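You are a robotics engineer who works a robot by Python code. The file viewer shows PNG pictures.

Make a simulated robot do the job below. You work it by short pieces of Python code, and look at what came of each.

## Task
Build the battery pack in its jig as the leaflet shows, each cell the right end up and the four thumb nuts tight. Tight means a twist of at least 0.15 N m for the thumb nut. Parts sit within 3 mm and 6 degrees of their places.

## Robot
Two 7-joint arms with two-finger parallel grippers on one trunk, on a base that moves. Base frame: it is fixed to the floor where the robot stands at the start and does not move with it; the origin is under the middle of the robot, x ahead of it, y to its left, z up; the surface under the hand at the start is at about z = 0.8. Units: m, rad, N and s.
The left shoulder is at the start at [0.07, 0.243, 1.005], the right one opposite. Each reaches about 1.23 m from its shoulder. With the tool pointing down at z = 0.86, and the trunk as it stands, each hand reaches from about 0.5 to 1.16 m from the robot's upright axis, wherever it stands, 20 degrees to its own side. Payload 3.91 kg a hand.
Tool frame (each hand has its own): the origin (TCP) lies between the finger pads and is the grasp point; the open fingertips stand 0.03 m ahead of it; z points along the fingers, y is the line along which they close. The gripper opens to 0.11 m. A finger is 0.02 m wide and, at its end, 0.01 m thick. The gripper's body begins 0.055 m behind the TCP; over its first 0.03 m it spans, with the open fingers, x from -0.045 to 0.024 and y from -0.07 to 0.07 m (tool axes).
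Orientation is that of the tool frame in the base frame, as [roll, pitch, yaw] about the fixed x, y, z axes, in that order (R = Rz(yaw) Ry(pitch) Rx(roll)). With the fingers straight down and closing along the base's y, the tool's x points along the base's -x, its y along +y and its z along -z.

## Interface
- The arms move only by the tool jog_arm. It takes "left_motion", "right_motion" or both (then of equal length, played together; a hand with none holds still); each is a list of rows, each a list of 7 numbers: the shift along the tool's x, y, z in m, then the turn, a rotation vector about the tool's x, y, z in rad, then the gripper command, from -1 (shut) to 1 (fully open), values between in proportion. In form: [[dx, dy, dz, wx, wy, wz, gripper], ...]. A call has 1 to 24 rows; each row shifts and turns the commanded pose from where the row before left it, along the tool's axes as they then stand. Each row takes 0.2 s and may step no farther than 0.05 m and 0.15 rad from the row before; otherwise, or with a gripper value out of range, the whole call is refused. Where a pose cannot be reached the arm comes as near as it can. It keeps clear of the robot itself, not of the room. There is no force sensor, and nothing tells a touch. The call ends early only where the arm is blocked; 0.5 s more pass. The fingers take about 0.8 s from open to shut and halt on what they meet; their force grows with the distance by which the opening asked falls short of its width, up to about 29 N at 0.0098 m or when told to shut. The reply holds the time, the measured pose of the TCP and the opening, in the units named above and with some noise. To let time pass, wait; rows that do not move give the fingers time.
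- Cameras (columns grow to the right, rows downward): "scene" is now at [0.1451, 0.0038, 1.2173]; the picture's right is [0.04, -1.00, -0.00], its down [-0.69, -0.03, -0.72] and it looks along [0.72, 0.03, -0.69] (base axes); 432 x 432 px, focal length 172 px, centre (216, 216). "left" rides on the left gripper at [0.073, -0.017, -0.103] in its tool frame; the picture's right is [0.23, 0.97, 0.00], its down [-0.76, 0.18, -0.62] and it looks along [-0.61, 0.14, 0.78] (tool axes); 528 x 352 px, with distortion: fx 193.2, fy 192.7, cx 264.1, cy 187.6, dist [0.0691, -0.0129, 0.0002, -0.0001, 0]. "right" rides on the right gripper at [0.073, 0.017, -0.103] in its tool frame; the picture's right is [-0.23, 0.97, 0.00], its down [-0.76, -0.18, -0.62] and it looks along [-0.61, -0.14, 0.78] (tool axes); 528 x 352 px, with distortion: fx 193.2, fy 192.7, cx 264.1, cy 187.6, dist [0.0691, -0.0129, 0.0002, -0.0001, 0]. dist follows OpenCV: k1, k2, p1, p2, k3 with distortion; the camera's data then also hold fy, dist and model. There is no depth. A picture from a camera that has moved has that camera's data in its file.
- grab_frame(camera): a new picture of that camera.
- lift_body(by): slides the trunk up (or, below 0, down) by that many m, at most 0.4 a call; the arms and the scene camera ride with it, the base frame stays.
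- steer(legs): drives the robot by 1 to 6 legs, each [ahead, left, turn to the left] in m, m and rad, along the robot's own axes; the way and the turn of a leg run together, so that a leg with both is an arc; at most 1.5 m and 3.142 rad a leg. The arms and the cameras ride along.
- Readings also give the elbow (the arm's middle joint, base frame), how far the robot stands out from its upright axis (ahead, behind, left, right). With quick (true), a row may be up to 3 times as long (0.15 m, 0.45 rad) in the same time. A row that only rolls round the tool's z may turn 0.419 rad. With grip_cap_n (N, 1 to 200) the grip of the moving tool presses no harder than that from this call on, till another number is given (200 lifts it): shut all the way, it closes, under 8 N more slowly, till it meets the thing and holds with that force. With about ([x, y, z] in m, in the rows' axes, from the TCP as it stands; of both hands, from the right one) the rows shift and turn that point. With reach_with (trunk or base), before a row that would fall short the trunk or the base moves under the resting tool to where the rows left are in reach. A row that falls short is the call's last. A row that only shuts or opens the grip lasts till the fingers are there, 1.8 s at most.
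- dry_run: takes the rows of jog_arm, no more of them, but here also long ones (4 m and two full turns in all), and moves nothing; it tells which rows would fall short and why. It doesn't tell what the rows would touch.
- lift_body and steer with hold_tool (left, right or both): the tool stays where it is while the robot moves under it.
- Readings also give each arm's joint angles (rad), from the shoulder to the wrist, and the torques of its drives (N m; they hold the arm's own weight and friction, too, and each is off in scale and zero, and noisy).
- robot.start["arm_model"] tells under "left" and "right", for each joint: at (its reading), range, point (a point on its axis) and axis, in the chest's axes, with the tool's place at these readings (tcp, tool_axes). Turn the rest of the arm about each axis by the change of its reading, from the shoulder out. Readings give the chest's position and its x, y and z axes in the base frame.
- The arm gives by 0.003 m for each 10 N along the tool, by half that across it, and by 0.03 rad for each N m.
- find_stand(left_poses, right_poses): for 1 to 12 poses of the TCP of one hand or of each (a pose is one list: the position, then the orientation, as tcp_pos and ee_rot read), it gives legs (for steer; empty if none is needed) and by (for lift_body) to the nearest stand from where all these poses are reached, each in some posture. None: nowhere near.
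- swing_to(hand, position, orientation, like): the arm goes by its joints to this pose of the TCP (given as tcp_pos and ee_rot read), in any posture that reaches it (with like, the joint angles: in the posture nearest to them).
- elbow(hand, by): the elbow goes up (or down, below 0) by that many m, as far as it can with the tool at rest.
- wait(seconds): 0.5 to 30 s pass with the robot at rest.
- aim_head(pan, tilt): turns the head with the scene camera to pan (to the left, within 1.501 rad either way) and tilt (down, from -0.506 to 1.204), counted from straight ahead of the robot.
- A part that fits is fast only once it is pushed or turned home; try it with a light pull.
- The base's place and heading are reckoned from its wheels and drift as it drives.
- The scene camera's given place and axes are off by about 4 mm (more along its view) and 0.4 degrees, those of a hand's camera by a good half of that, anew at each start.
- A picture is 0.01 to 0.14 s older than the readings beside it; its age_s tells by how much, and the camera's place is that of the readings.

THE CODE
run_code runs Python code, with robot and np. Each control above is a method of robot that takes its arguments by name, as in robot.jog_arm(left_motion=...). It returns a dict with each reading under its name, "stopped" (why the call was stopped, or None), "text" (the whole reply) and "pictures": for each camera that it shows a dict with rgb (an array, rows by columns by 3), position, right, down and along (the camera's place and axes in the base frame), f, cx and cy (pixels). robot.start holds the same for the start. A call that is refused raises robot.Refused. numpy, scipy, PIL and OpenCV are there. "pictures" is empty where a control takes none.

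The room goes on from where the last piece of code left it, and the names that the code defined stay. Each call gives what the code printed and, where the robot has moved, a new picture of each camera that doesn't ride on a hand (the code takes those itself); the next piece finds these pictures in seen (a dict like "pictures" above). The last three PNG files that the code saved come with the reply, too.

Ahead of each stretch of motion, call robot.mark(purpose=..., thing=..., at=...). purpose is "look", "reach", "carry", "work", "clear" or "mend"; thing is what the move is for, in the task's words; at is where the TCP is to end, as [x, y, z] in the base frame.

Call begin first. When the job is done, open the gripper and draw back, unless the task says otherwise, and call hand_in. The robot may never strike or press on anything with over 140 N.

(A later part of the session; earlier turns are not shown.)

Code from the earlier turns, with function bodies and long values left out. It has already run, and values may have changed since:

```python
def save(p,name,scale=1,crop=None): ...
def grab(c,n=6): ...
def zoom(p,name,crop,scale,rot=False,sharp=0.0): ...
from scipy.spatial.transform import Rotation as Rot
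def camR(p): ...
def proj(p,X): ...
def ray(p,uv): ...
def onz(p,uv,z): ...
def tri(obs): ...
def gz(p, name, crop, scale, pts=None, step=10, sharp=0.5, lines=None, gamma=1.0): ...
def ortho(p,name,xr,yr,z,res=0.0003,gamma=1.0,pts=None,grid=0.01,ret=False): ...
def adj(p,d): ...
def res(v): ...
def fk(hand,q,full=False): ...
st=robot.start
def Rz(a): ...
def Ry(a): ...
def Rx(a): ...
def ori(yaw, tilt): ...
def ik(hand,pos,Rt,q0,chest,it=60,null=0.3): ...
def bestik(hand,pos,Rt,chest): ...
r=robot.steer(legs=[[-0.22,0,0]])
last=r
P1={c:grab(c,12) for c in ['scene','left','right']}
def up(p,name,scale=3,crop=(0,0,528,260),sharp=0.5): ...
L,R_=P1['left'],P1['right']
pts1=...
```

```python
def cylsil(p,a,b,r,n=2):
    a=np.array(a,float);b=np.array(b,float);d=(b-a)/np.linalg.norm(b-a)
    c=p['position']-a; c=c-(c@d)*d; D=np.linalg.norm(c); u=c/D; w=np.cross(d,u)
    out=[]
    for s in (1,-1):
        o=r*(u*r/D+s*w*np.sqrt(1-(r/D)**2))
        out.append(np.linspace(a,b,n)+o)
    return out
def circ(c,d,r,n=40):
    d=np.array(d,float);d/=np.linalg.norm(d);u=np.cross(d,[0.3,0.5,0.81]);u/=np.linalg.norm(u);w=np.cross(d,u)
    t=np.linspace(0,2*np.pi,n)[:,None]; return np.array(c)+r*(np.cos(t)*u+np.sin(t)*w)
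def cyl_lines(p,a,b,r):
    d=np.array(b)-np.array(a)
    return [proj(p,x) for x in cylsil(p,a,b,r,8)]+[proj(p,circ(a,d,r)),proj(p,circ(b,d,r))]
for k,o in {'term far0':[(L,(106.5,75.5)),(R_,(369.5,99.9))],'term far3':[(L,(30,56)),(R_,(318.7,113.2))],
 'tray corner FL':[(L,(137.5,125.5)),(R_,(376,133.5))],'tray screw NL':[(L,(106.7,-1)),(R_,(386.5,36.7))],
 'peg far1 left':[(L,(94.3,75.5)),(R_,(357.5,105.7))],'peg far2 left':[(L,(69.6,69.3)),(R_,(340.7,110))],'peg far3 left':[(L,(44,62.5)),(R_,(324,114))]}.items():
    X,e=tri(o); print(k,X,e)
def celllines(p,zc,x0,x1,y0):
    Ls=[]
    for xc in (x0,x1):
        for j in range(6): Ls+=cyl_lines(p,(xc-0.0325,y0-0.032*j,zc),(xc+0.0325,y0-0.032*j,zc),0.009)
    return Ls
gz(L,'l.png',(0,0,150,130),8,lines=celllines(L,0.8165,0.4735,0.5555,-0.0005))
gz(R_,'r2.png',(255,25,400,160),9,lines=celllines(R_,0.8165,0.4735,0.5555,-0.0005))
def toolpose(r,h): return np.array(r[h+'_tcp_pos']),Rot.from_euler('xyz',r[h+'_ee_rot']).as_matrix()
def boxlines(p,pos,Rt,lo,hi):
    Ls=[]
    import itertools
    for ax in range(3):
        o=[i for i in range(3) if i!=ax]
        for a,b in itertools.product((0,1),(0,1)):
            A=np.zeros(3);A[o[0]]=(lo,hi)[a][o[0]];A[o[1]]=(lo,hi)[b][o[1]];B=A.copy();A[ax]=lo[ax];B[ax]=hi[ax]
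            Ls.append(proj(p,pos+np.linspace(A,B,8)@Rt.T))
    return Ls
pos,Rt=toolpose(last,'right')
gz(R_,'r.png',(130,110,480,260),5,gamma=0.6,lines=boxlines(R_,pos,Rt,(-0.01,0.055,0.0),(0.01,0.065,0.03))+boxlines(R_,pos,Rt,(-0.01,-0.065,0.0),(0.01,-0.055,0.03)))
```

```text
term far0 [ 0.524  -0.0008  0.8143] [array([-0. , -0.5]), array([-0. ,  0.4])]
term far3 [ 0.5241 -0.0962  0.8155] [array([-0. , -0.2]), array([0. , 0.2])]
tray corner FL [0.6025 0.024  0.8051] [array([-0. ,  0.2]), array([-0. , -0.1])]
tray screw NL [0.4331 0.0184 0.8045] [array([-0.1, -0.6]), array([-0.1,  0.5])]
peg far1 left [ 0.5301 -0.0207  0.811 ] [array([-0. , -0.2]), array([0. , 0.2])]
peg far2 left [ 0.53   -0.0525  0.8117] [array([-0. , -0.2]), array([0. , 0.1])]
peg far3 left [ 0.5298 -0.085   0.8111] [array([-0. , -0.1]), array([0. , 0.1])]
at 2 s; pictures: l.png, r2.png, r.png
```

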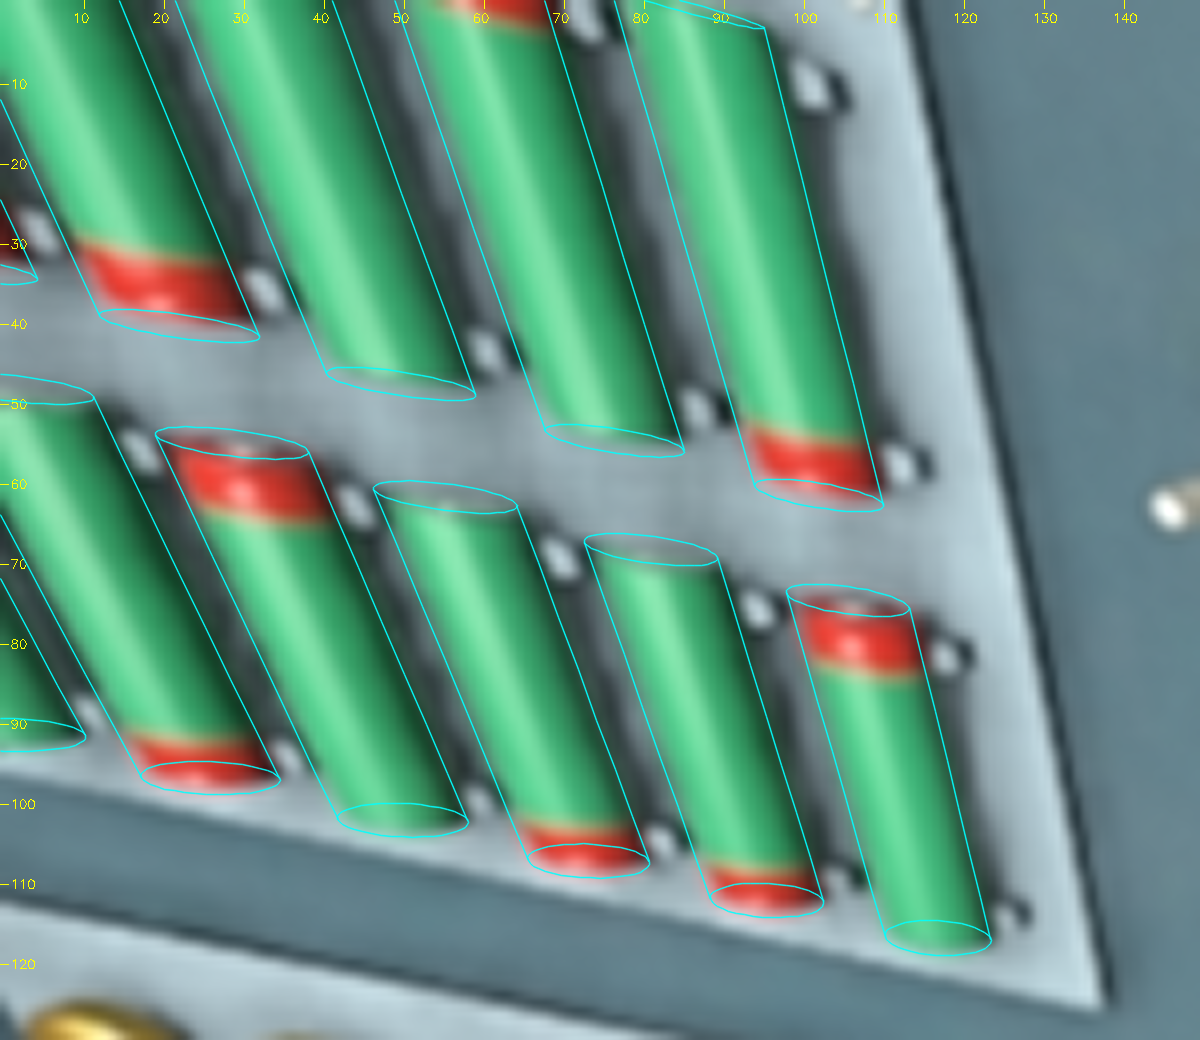

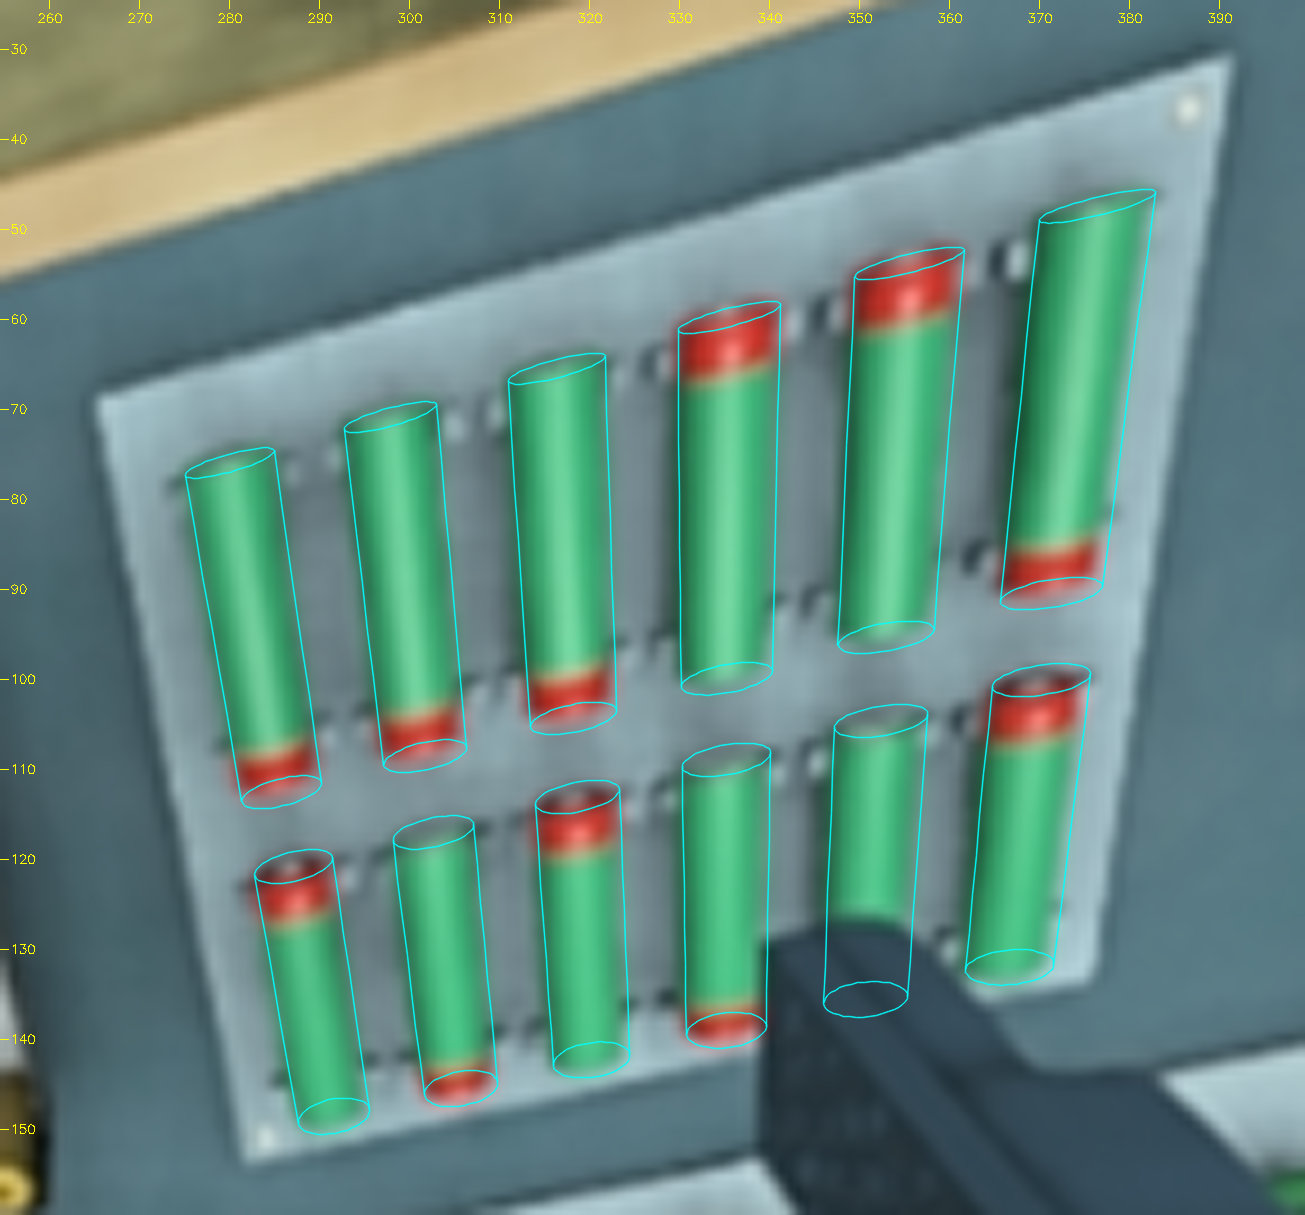

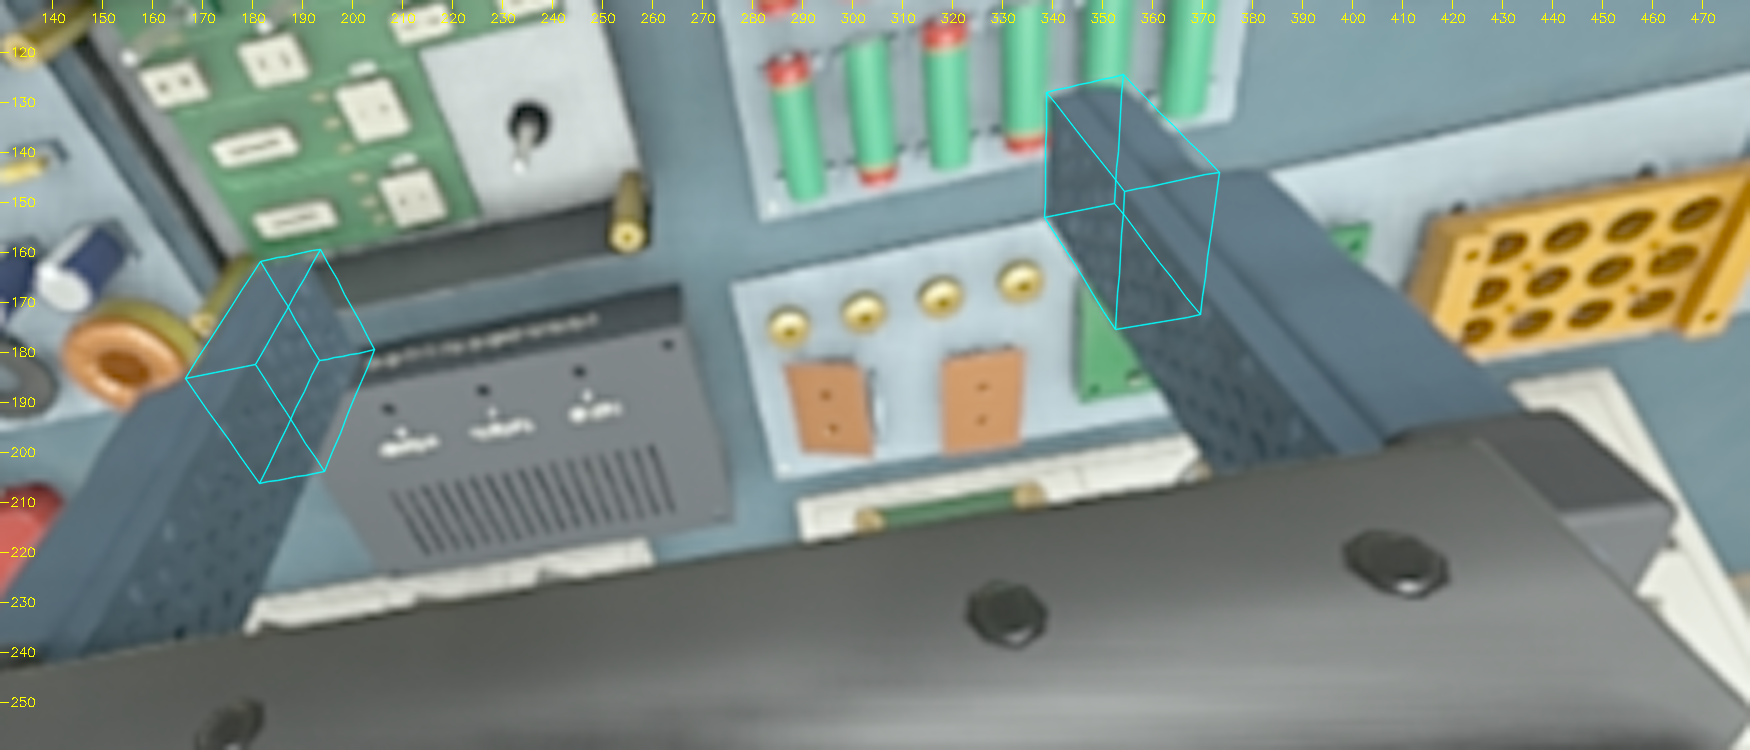

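```python
rs=[robot.grab_frame(camera='left') for i in range(12)]
print(rs[0].keys())
print(np.std([r['pictures']['left']['position'] for r in rs],0),np.std([r['pictures']['left']['along'] for r in rs],0))
if 'left_tcp_pos' in rs[0]: print(np.std([r['left_tcp_pos'] for r in rs],0),np.std([r['left_ee_rot'] for r in rs],0))
chest=np.array([-0.2108+0.01,0,0.99])
for yaw in [0,45,70,90,110,-70,-90]:
    for p in [(0.48,0.187,0.893),(0.53,0.115,0.893),(0.5,0.05,1.0)]:
        q,e,m,el=ik('left',p,ori(yaw,0),np.array(st['left_joint angles'])+[0,0,0,0,0,0,np.radians(yaw)],chest,50); print('L',yaw,p,np.round(q,2),'err %.3f margin %.2f'%(e,m),np.round(el,2))
for yaw in [0,20,45,70,90]:
  for roll in (0,180):
    q,e,m,el=bestik('right',(0.5-0.022*np.cos(np.radians(yaw)),0.05-0.022*np.sin(np.radians(yaw)),0.945),ori(yaw,90)@Rz(roll),chest); print('R',yaw,roll,np.round(q,2),'err %.3f margin %.2f'%(e,m),np.round(el,2))
for p in [(0.47,0,0.837),(0.47,-0.16,0.837),(0.555,-0.16,0.837)]:
  for yaw in (0,180):
    q,e,m,el=bestik('right',p,ori(yaw,0),chest); print('Rpick',yaw,p,np.round(q,2),'err %.3f margin %.2f'%(e,m),np.round(el,2))
```

```text
dict_keys(['stopped', 'text', 'taken', 'pictures'])
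[0. 0. 0.] [0. 0. 0.]
L 0 (0.48, 0.187, 0.893) [ 1.79  0.85 -1.68  1.99  1.74 -1.57  1.13] err 0.000 margin 0.44 [0.24 0.62 1.08]
L 0 (0.53, 0.115, 0.893) [ 1.79  0.68 -1.69  1.84  1.75 -1.55  1.15] err 0.000 margin 0.46 [0.29 0.56 1.09]
L 0 (0.5, 0.05, 1.0) [ 1.96  0.58 -1.7   1.82  1.92 -1.58  1.22] err 0.000 margin 0.43 [0.3  0.51 1.17]
L 45 (0.48, 0.187, 0.893) [ 1.8   0.85 -1.68  1.99  1.74 -1.57  1.92] err 0.000 margin 0.44 [0.24 0.62 1.08]
L 45 (0.53, 0.115, 0.893) [ 1.79  0.68 -1.69  1.84  1.75 -1.55  1.93] err 0.000 margin 0.46 [0.29 0.55 1.09]
L 45 (0.5, 0.05, 1.0) [ 1.98  0.58 -1.72  1.82  1.93 -1.57  2.  ] err 0.000 margin 0.44 [0.29 0.51 1.18]
L 70 (0.48, 0.187, 0.893) [ 1.81  0.85 -1.7   1.99  1.75 -1.56  2.35] err 0.000 margin 0.45 [0.23 0.62 1.08]
L 70 (0.53, 0.115, 0.893) [ 1.81  0.68 -1.71  1.84  1.76 -1.53  2.37] err 0.000 margin 0.47 [0.29 0.55 1.1 ]
L 70 (0.5, 0.05, 1.0) [ 2.02  0.57 -1.77  1.82  1.95 -1.53  2.43] err 0.000 margin 0.47 [0.29 0.5  1.19]
L 90 (0.48, 0.187, 0.893) [ 1.85  0.84 -1.75  1.99  1.76 -1.53  2.7 ] err 0.000 margin 0.31 [0.23 0.62 1.1 ]
L 90 (0.53, 0.115, 0.893) [ 1.85  0.68 -1.77  1.84  1.78 -1.5   2.71] err 0.000 margin 0.29 [0.29 0.55 1.11]
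L 90 (0.5, 0.05, 1.0) [ 2.11  0.55 -1.88  1.82  2.02 -1.46  2.74] err 0.000 margin 0.26 [0.27 0.5  1.23]
L 110 (0.48, 0.187, 0.893) [ 1.97  0.82 -1.9   1.99  1.82 -1.44  3.  ] err 0.007 margin 0.00 [0.23 0.61 1.14]
L 110 (0.53, 0.115, 0.893) [ 1.99  0.64 -1.96  1.84  1.88 -1.37  3.  ] err 0.007 margin 0.00 [0.28 0.54 1.17]
L 110 (0.5, 0.05, 1.0) [ 2.32  0.46 -2.17  1.82  2.2  -1.27  2.97] err 0.000 margin 0.03 [0.24 0.45 1.32]
L -70 (0.48, 0.187, 0.893) [ 1.79  0.85 -1.68  1.99  1.74 -1.57 -0.09] err 0.000 margin 0.43 [0.24 0.62 1.08]
L -70 (0.53, 0.115, 0.893) [ 1.79  0.68 -1.69  1.84  1.75 -1.55 -0.07] err 0.000 margin 0.46 [0.29 0.56 1.09]
L -70 (0.5, 0.05, 1.0) [ 1.96  0.58 -1.7   1.82  1.92 -1.58  0.  ] err 0.000 margin 0.43 [0.3  0.51 1.17]
L -90 (0.48, 0.187, 0.893) [ 1.79  0.85 -1.68  1.99  1.74 -1.57 -0.44] err 0.000 margin 0.43 [0.24 0.62 1.08]
L -90 (0.53, 0.115, 0.893) [ 1.79  0.68 -1.69  1.84  1.75 -1.55 -0.42] err 0.000 margin 0.46 [0.29 0.56 1.09]
L -90 (0.5, 0.05, 1.0) [ 1.96  0.58 -1.7   1.82  1.92 -1.58 -0.35] err 0.000 margin 0.43 [0.3  0.51 1.17]
R 0 0 [ 2.27  0.12 -2.34  2.24 -2.72  1.64 -0.69] err 0.000 margin 0.14 [ 0.29 -0.28  1.32]
R 0 180 [ 2.18  0.19 -2.26  2.24 -2.78  1.68  2.34] err 0.000 margin 0.08 [ 0.31 -0.32  1.29]
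R 20 0 [ 2.17  0.36 -2.29  2.31 -2.86  1.38 -0.85] err 0.132 margin 0.00 [ 0.3  -0.41  1.26]
R 20 180 [ 1.95  0.5  -2.07  2.32 -2.86  1.38  2.03] err 0.152 margin 0.00 [ 0.32 -0.47  1.16]
R 45 0 [ 0.37 -0.25 -0.18  2.26 -2.6   1.25  2.77] err 0.000 margin 0.15 [ 0.09 -0.1   0.52]
R 45 180 [ 0.58  0.32 -0.55  2.26 -2.65  0.92  0.27] err 0.000 margin 0.21 [ 0.18 -0.39  0.58]
R 70 0 [ 1.36  0.82 -1.43  2.11 -2.36  0.08 -2.48] err 0.000 margin 0.40 [ 0.25 -0.62  0.92]
R 70 180 [ 0.96  0.71 -0.95  2.11 -1.82  0.39 -0.04] err 0.000 margin 0.40 [ 0.23 -0.57  0.77]
R 90 0 [ 1.38  0.79 -1.44  1.95 -0.22  0.43  1.69] err 0.000 margin 0.57 [ 0.26 -0.6   0.92]
R 90 180 [ 0.88  0.59 -0.77  1.95 -1.1   0.73 -0.77] err 0.000 margin 0.57 [ 0.24 -0.52  0.72]
Rpick 0 (0.47, 0, 0.837) [ 1.72  0.53 -1.68  1.92 -1.46  1.49 -1.76] err 0.000 margin 0.51 [ 0.34 -0.48  1.06]
Rpick 180 (0.47, 0, 0.837) [ 1.72  0.53 -1.69  1.92 -1.45  1.49  1.38] err 0.000 margin 0.52 [ 0.34 -0.48  1.06]
Rpick 0 (0.47, -0.16, 0.837) [ 1.69  0.82 -1.66  2.02 -1.49  1.54 -1.94] err 0.000 margin 0.47 [ 0.25 -0.61  1.04]
Rpick 180 (0.47, -0.16, 0.837) [ 1.7   0.82 -1.67  2.02 -1.48  1.53  1.2 ] err 0.000 margin 0.47 [ 0.25 -0.61  1.04]
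Rpick 0 (0.555, -0.16, 0.837) [ 1.68  0.74 -1.66  1.81 -1.49  1.54 -2.07] err 0.000 margin 0.47 [ 0.28 -0.58  1.04]
Rpick 180 (0.555, -0.16, 0.837) [ 1.69  0.74 -1.68  1.81 -1.48  1.53  1.07] err 0.000 margin 0.48 [ 0.28 -0.58  1.04]
at 2 s; pictures: none, as the robot has not moved
```

```python
S=P1['scene']
HB=[((-0.045,-0.07,-0.085),(0.024,0.07,-0.055)),((-0.045,-0.058,-0.135),(0.045,0.058,-0.085)),((0.045,-0.045,-0.14),(0.10,0.045,-0.085)),((-0.055,-0.055,-0.25),(0.055,0.055,-0.135))]
Ls=[]
for h in ['left','right']:
    pos,Rt=toolpose(last,h)
    for lo,hi in HB: Ls+=boxlines(S,pos,Rt,lo,hi)
gz(S,'s.png',(70,0,370,140),6,gamma=0.6,lines=Ls)
gz(S,'s2.png',(70,0,370,140),6,gamma=0.6)
gz(S,'s3.png',(170,85,275,165),14)
```

```text
at 2 s; pictures: s.png, s2.png, s3.png
```

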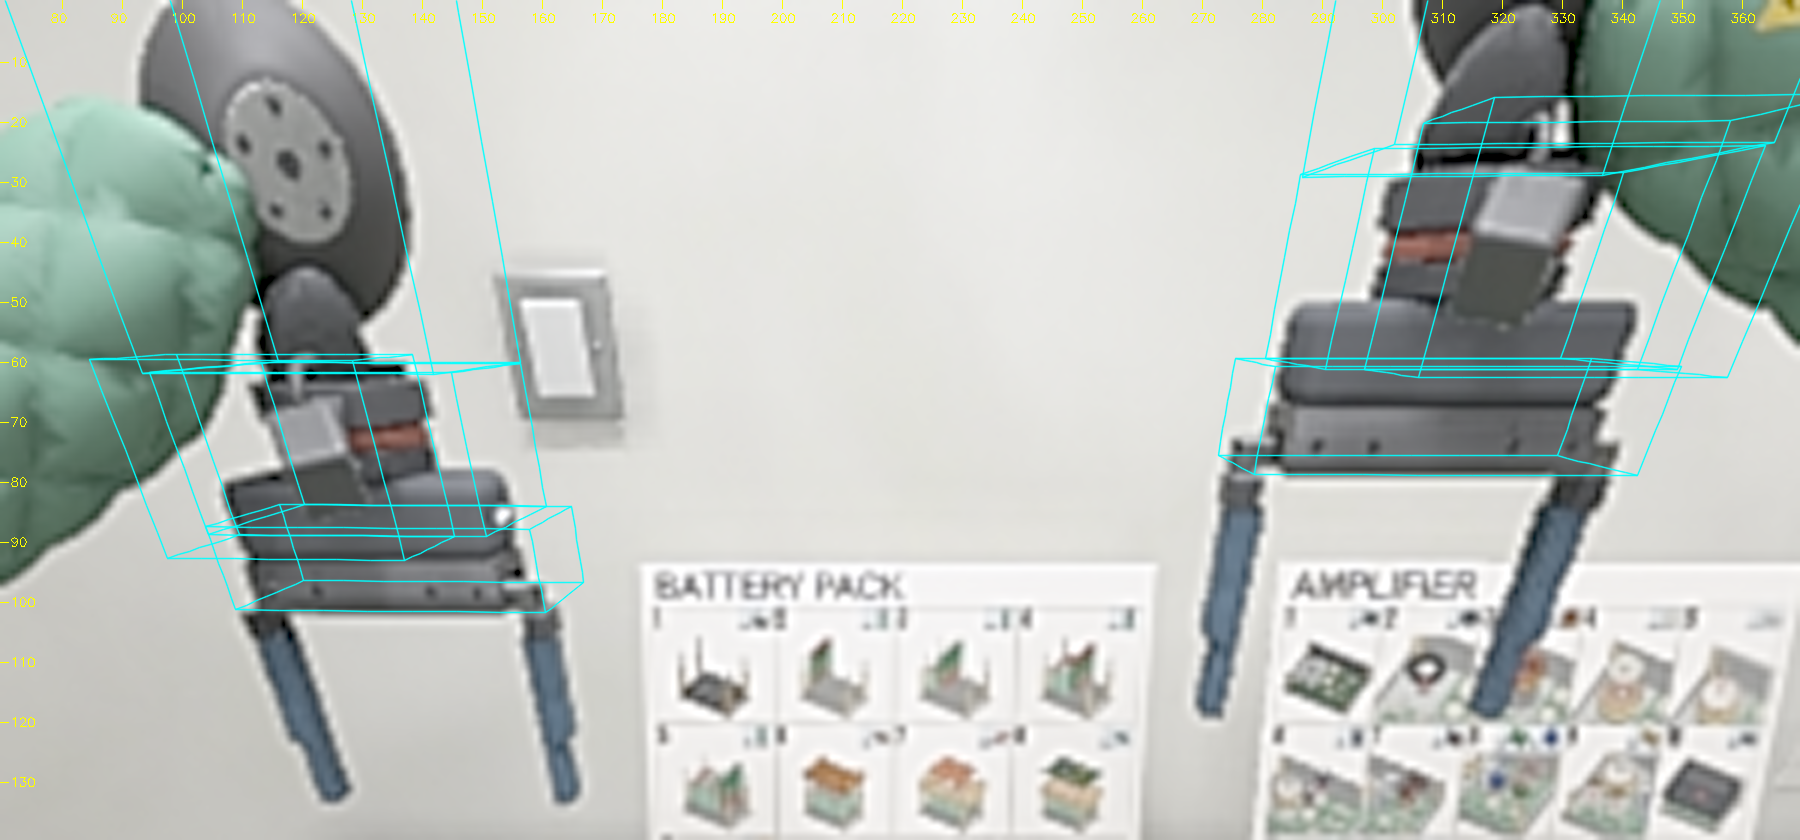

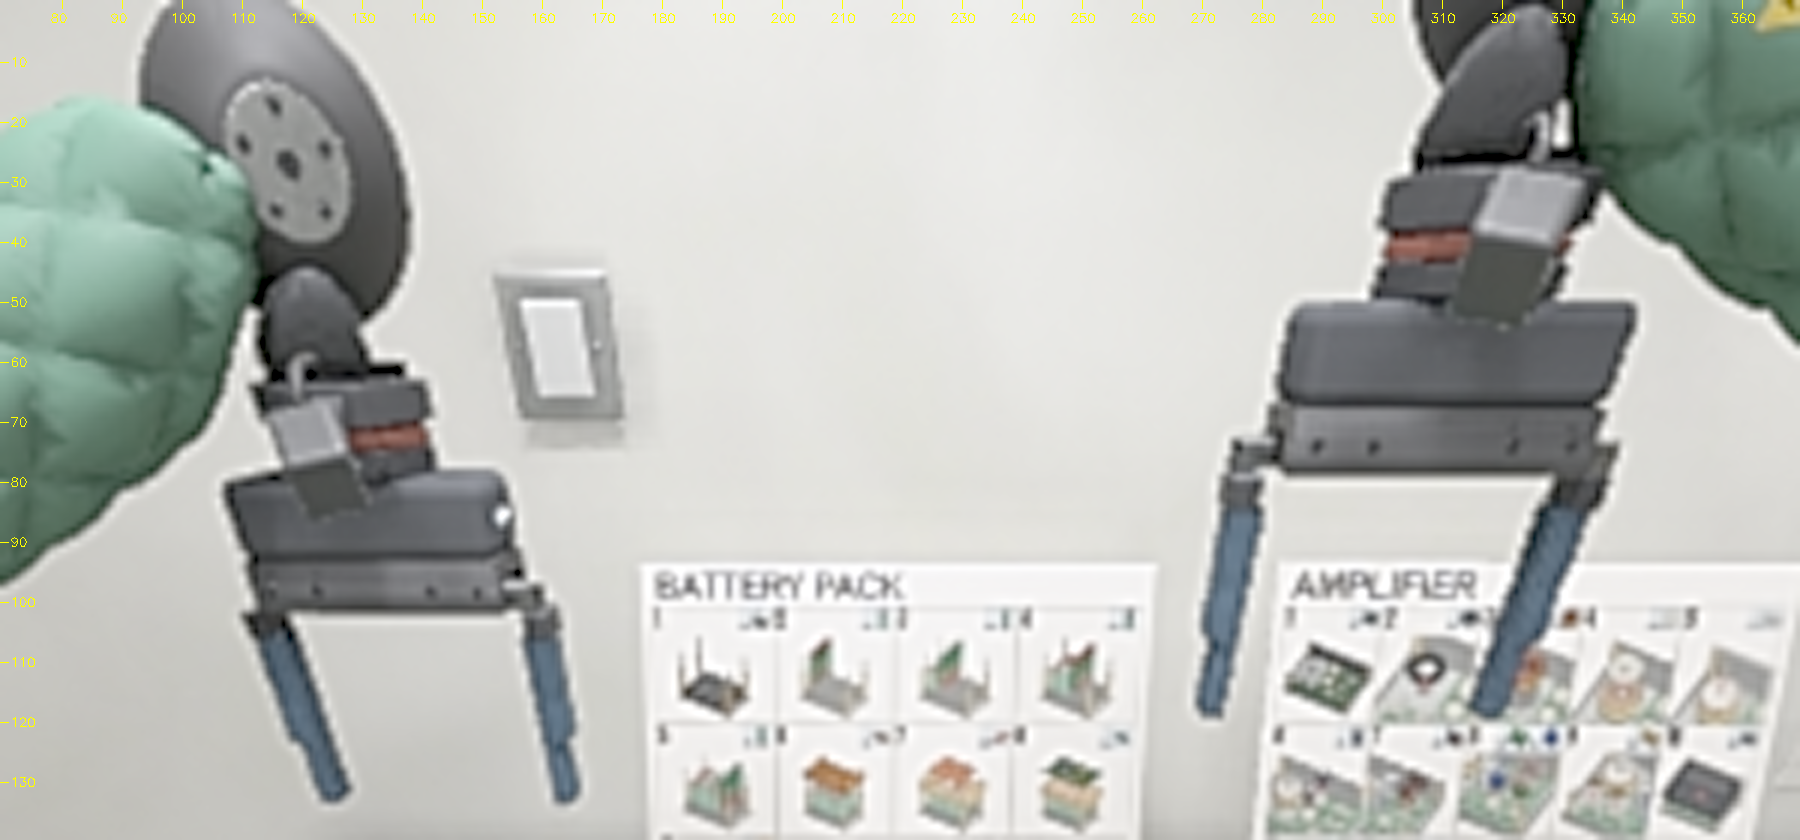

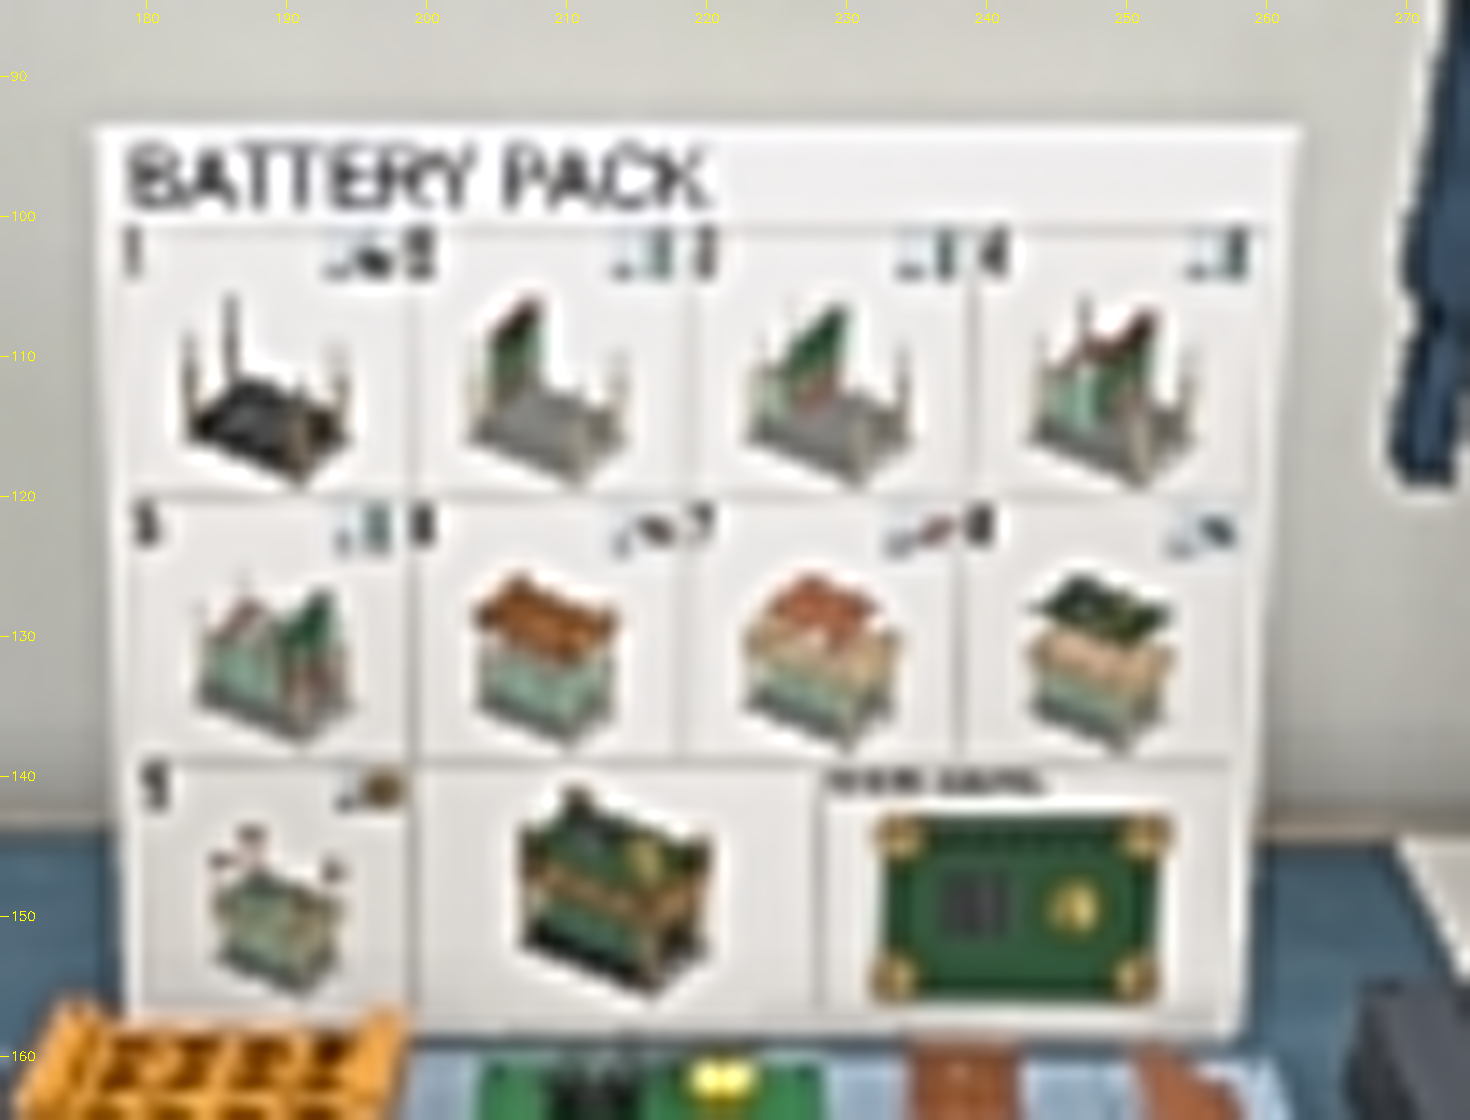

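```python
from scipy.interpolate import PchipInterpolator, CubicHermiteSpline
cmd={h:toolpose(last,h) for h in ('left','right')}
grip={'left':1.0,'right':1.0}
def G(w): return float(np.clip(2*w/0.11-1,-1,1))
def smooth(T,Y,t):
    T=np.asarray(T,float);Y=np.asarray(Y,float)
    d=PchipInterpolator(T,Y).derivative()(T); d[0]*=0; d[-1]*=0
    return CubicHermiteSpline(T,Y,d)(t)
def path(h,keys,start=None,g0=None,ease=0.7):
    # keys: (rows, pos or None, R or None, grip or None); returns poses per row
    p,Rm=start or cmd[h]; g=grip[h] if g0 is None else g0
    T=[0];Ps=[np.array(p,float)];Rs=[Rm];Gs=[g]
    for n,pp,RR,gg in keys:
        T.append(T[-1]+n);Ps.append(Ps[-1] if pp is None else np.array(pp,float));Rs.append(Rs[-1] if RR is None else RR);Gs.append(Gs[-1] if gg is None else gg)
    t=np.arange(1,T[-1]+1); Ps=np.array(Ps)
    lin=lambda Y:np.stack([np.interp(t,T,Y[:,i]) for i in range(Y.shape[1])],1)
    X=ease*smooth(T,Ps,t)+(1-ease)*lin(Ps)
    ang=np.concatenate([[0],np.cumsum([Rot.from_matrix(Rs[i].T@Rs[i+1]).magnitude() for i in range(len(Rs)-1)])])
    s=0.3*smooth(T,ang,t)+0.7*np.interp(t,T,ang)
    out=[]
    for k,tt in enumerate(t):
        i=np.searchsorted(T,tt)-1
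        f=(s[k]-ang[i])/(ang[i+1]-ang[i]) if ang[i+1]-ang[i]>1e-9 else 1.0
        Rk=Rs[i]@Rot.from_rotvec(f*Rot.from_matrix(Rs[i].T@Rs[i+1]).as_rotvec()).as_matrix()
        out.append((X[k],Rk,Gs[i+1]))
    return out
def torows(h,poses,start=None):
    p,Rm=start or cmd[h]; rows=[]
    for x,Rk,g in poses:
        rows.append([float(a) for a in list(Rm.T@(x-p))+list(Rot.from_matrix(Rm.T@Rk).as_rotvec())+[g]]); p,Rm=x,Rk
    return rows
LOG=[]
def report(r,hs=('left','right'),full=False):
    if r.get('stopped'): print('STOPPED',r['stopped'])
    for h in hs:
        p,Rm=toolpose(r,h)
        print('t%.1f'%r['time_s'],h,p,'dev mm',np.round(1000*(p-cmd[h][0]),1),'mrad',np.round(1000*Rot.from_matrix(Rm@cmd[h][1].T).as_rotvec(),1),'w',r[h+'_grip_width'],'q',np.round(r[h+'_joint angles'],2),'tau',np.round(r[h+'_joint torques'],2))
def go(left=None,right=None,dry=False,quiet=False,**kw):
    global last
    pl={h:(k if len(k[0])==3 else path(h,k)) for h,k in (('left',left),('right',right)) if k}
    n=max(len(v) for v in pl.values())
    for h in pl: pl[h]=pl[h]+[pl[h][-1]]*(n-len(pl[h]))
    rows={h:torows(h,pl[h]) for h in pl}
    if dry:
        for h in rows: a=np.array(rows[h]); print(h,n,'max step',np.linalg.norm(a[:,:3],axis=1).max(),np.linalg.norm(a[:,3:6],axis=1).max())
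        r=robot.dry_run(**{h+'_motion':rows[h][:24] for h in rows}); print(r['text']); return r
    for i in range(0,n,24):
        r=robot.jog_arm(**{h+'_motion':rows[h][i:i+24] for h in rows},**kw)
        j=min(n,i+24)-1
        for h in pl: cmd[h]=(pl[h][j][0].copy(),pl[h][j][1].copy()); grip[h]=pl[h][j][2]
        last=r; LOG.append((dict(cmd),{k:v for k,v in r.items() if k!='pictures'}))
        if r.get('stopped'):
            print(r['text']); raise RuntimeError('stopped: '+str(r['stopped']))
    if not quiet: report(r,tuple(pl))
    return r
OL=ori(90,0); OP=ori(0,0)
kl=[(12,(0.505,0.21,1.0),OL,G(0.032))]
kr=[(6,(0.53,-0.06,1.0),OP,G(0.023)),(7,(0.5625,-0.0008,0.878),None,None)]
go(kl,kr,dry=True)
```

```text
left 13 max step 0.008169848474730854 0.15042782762763315
right 13 max step 0.04026244285897816 0.001295096299000699
every row is in reach
at 2 s; pictures: scene
```

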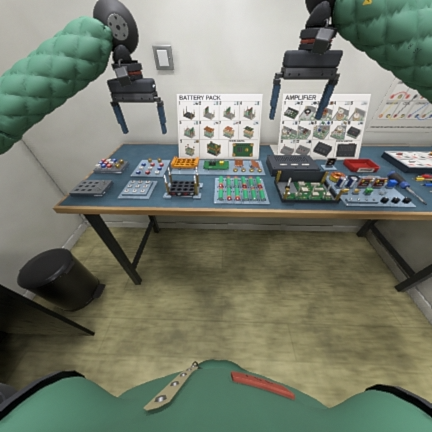

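```python
robot.mark(purpose='reach',thing='cell',at=[0.5625,-0.0008,0.878])
kl=[(13,(0.505,0.21,1.0),OL,G(0.032))]
r=go(kl,kr)
print(r['text'])
P2={c:grab(c,10) for c in ['left','right']}
up(P2['left'],'l.png');up(P2['right'],'r.png')
```

```text
t5.9 left [0.5054 0.2083 1.0021] dev mm [ 0.4 -1.7  2.1] mrad [-0.  -2.6 -0.2] w 0.0316 q [ 1.84  0.85 -1.54  1.9   1.8  -1.72  2.64] tau [38.28 -6.96 19.57 -4.71  0.08 -0.03  0.08]
t5.9 right [ 0.5615 -0.0021  0.88  ] dev mm [-1.  -1.3  2. ] mrad [2.6 1.  3.6] w 0.023 q [ 1.69  0.48 -1.6   1.7  -1.47  1.58 -1.92] tau [53.54 -1.46 21.28 -1.47  0.17  0.46 -0.27]
time_s: 5.9
left_tcp_pos: [0.5054, 0.2083, 1.0021]
left_ee_rot: [-3.139, 0.0, -1.571]
left_grip_width: 0.0316
left_joint angles: [1.843, 0.85, -1.543, 1.895, 1.803, -1.724, 2.641]
left_joint torques: [38.28, -6.96, 19.57, -4.71, 0.08, -0.03, 0.08]
left_elbow: [0.228, 0.6234, 1.1123]
right_tcp_pos: [0.5615, -0.0021, 0.88]
right_ee_rot: [3.139, -0.001, -3.138]
right_grip_width: 0.023
right_joint angles: [1.691, 0.475, -1.599, 1.702, -1.47, 1.578, -1.923]
right_joint torques: [53.54, -1.46, 21.28, -1.47, 0.17, 0.46, -0.27]
right_elbow: [0.3438, -0.4604, 1.0641]
left joints allow a turn about the tool's z of: [5.585, -0.349]
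right joints allow a turn about the tool's z of: [5.236, -1.047]
trunk travel left (down, up): [-0.45, 0.49]
robot x, y, heading: [-0.2169, -0.0004, -0.004]
stands out: [0.833, 0.27, 0.708, 0.533]
chest position: [-0.207, 0.0014, 1.0074]
chest axes: [[0.9999, -0.0046, -0.0104], [0.0045, 1.0, -0.0014], [0.0104, 0.0013, 0.9999]]
head pan, tilt: [0.042, 0.757]
at 6 s; pictures: scene, l.png, r.png
```

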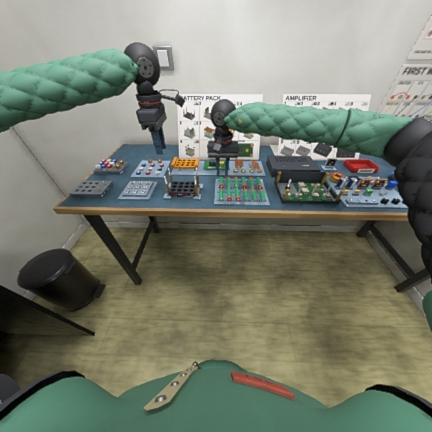

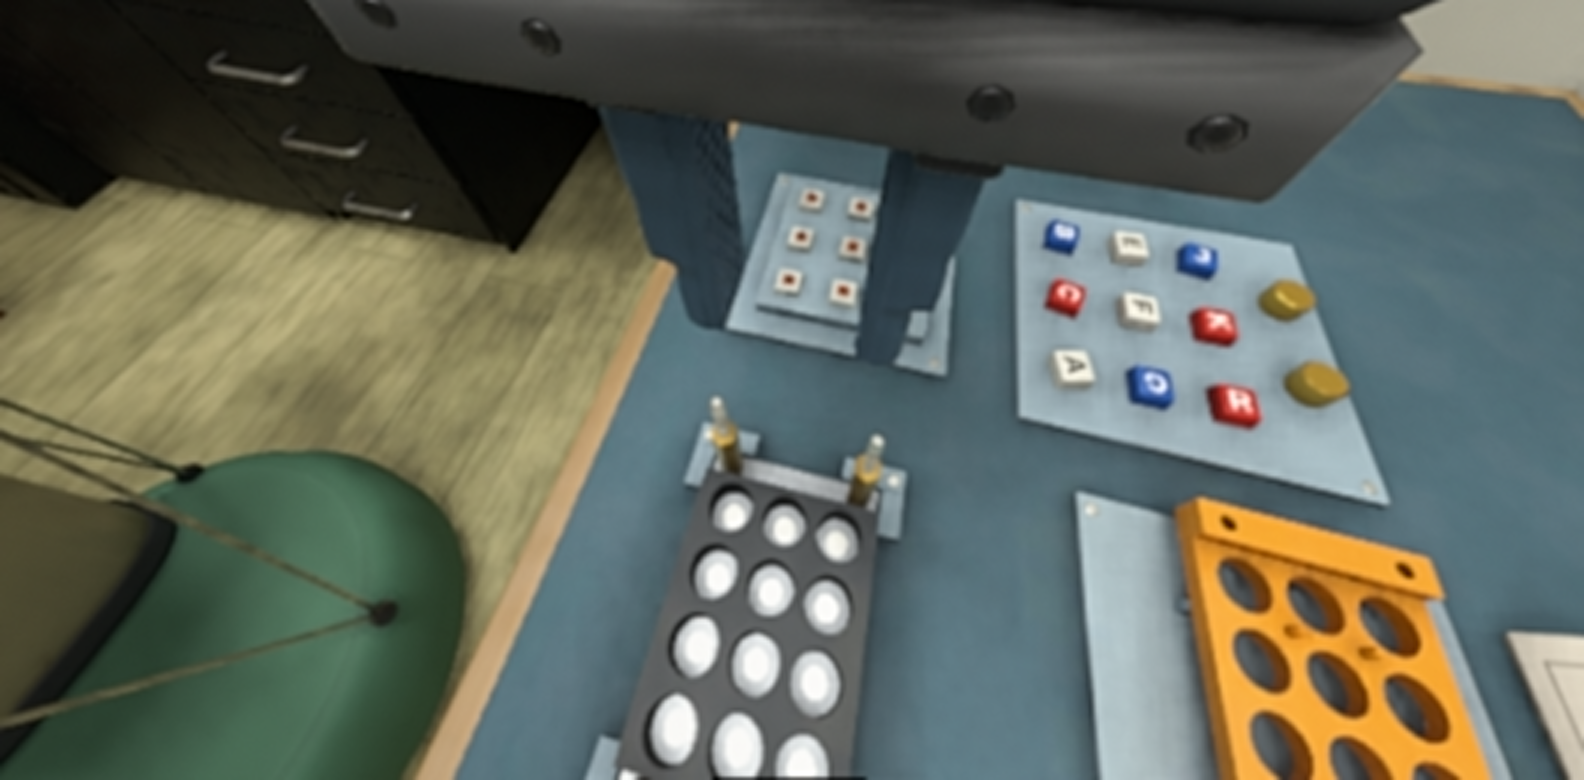

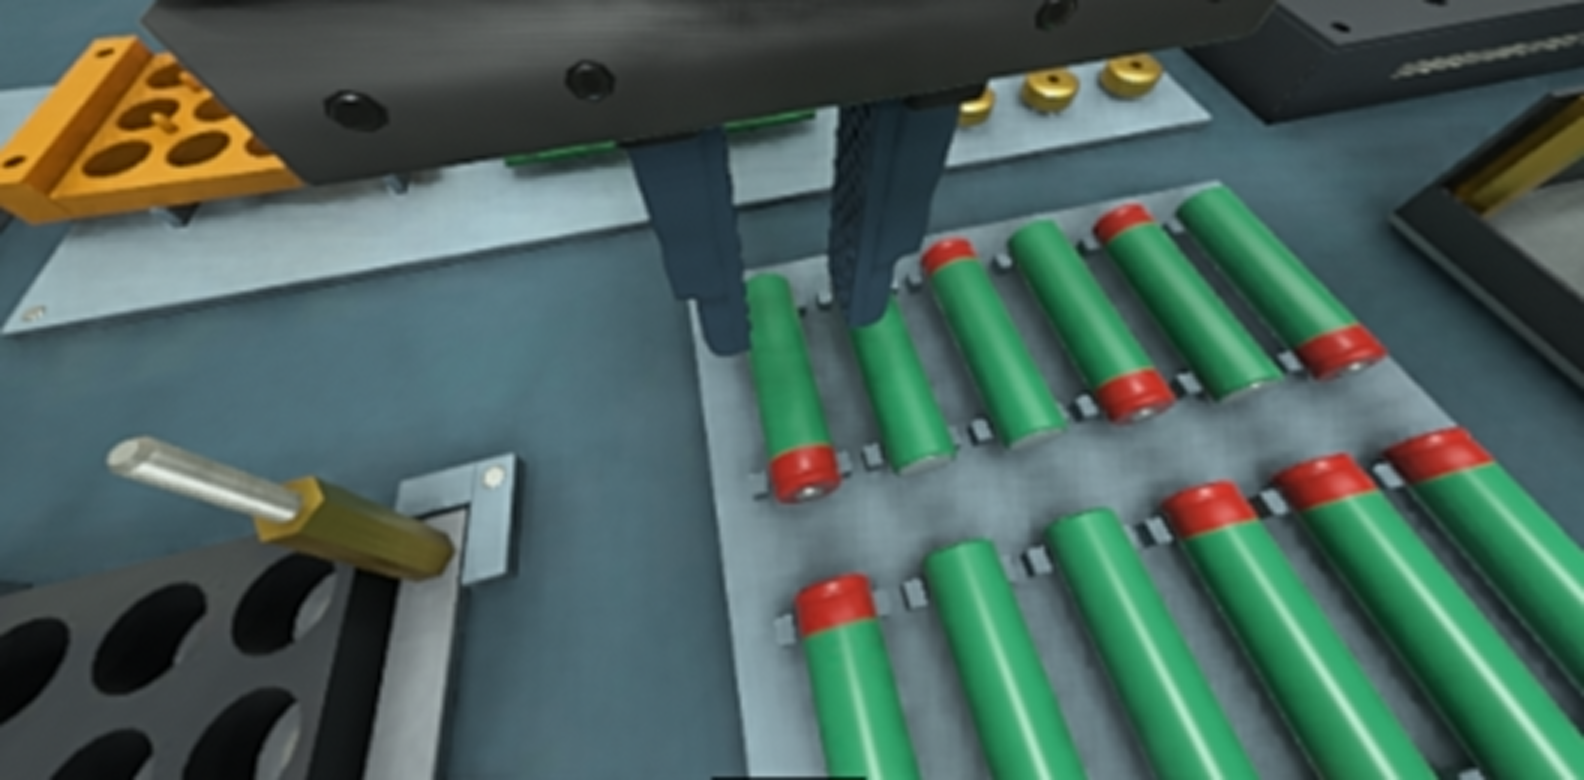

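```python
JC=np.array([0.5046,0.1507]);JZ=0.8255
def hole(i,j): return np.array([JC[0]+0.024*(i-1),JC[1]+0.036-0.024*j,JZ])
L,R_=P2['left'],P2['right']
pos,Rt=toolpose(last,'left')
def fingers(p,pos,Rt,w): return boxlines(p,pos,Rt,(-0.01,w/2,0.0),(0.01,w/2+0.01,0.03))+boxlines(p,pos,Rt,(-0.01,-w/2-0.01,0.0),(0.01,-w/2,0.03))
gz(L,'l.png',(215,0,335,190),7,lines=[proj(L,circ(hole(i,j),(0,0,1),0.0095)) for i in range(3) for j in range(4)]+fingers(L,pos,Rt,0.0316),gamma=0.8)
pos,Rt=toolpose(last,'right')
gz(R_,'r.png',(130,20,330,200),7,lines=celllines(R_,0.8145,0.4735,0.556,-0.0008)+fingers(R_,pos,Rt,0.023),gamma=0.8)
gz(R_,'r2.png',(350,0,528,140),8,gamma=0.6)
```

```text
at 6 s; pictures: l.png, r.png, r2.png
```

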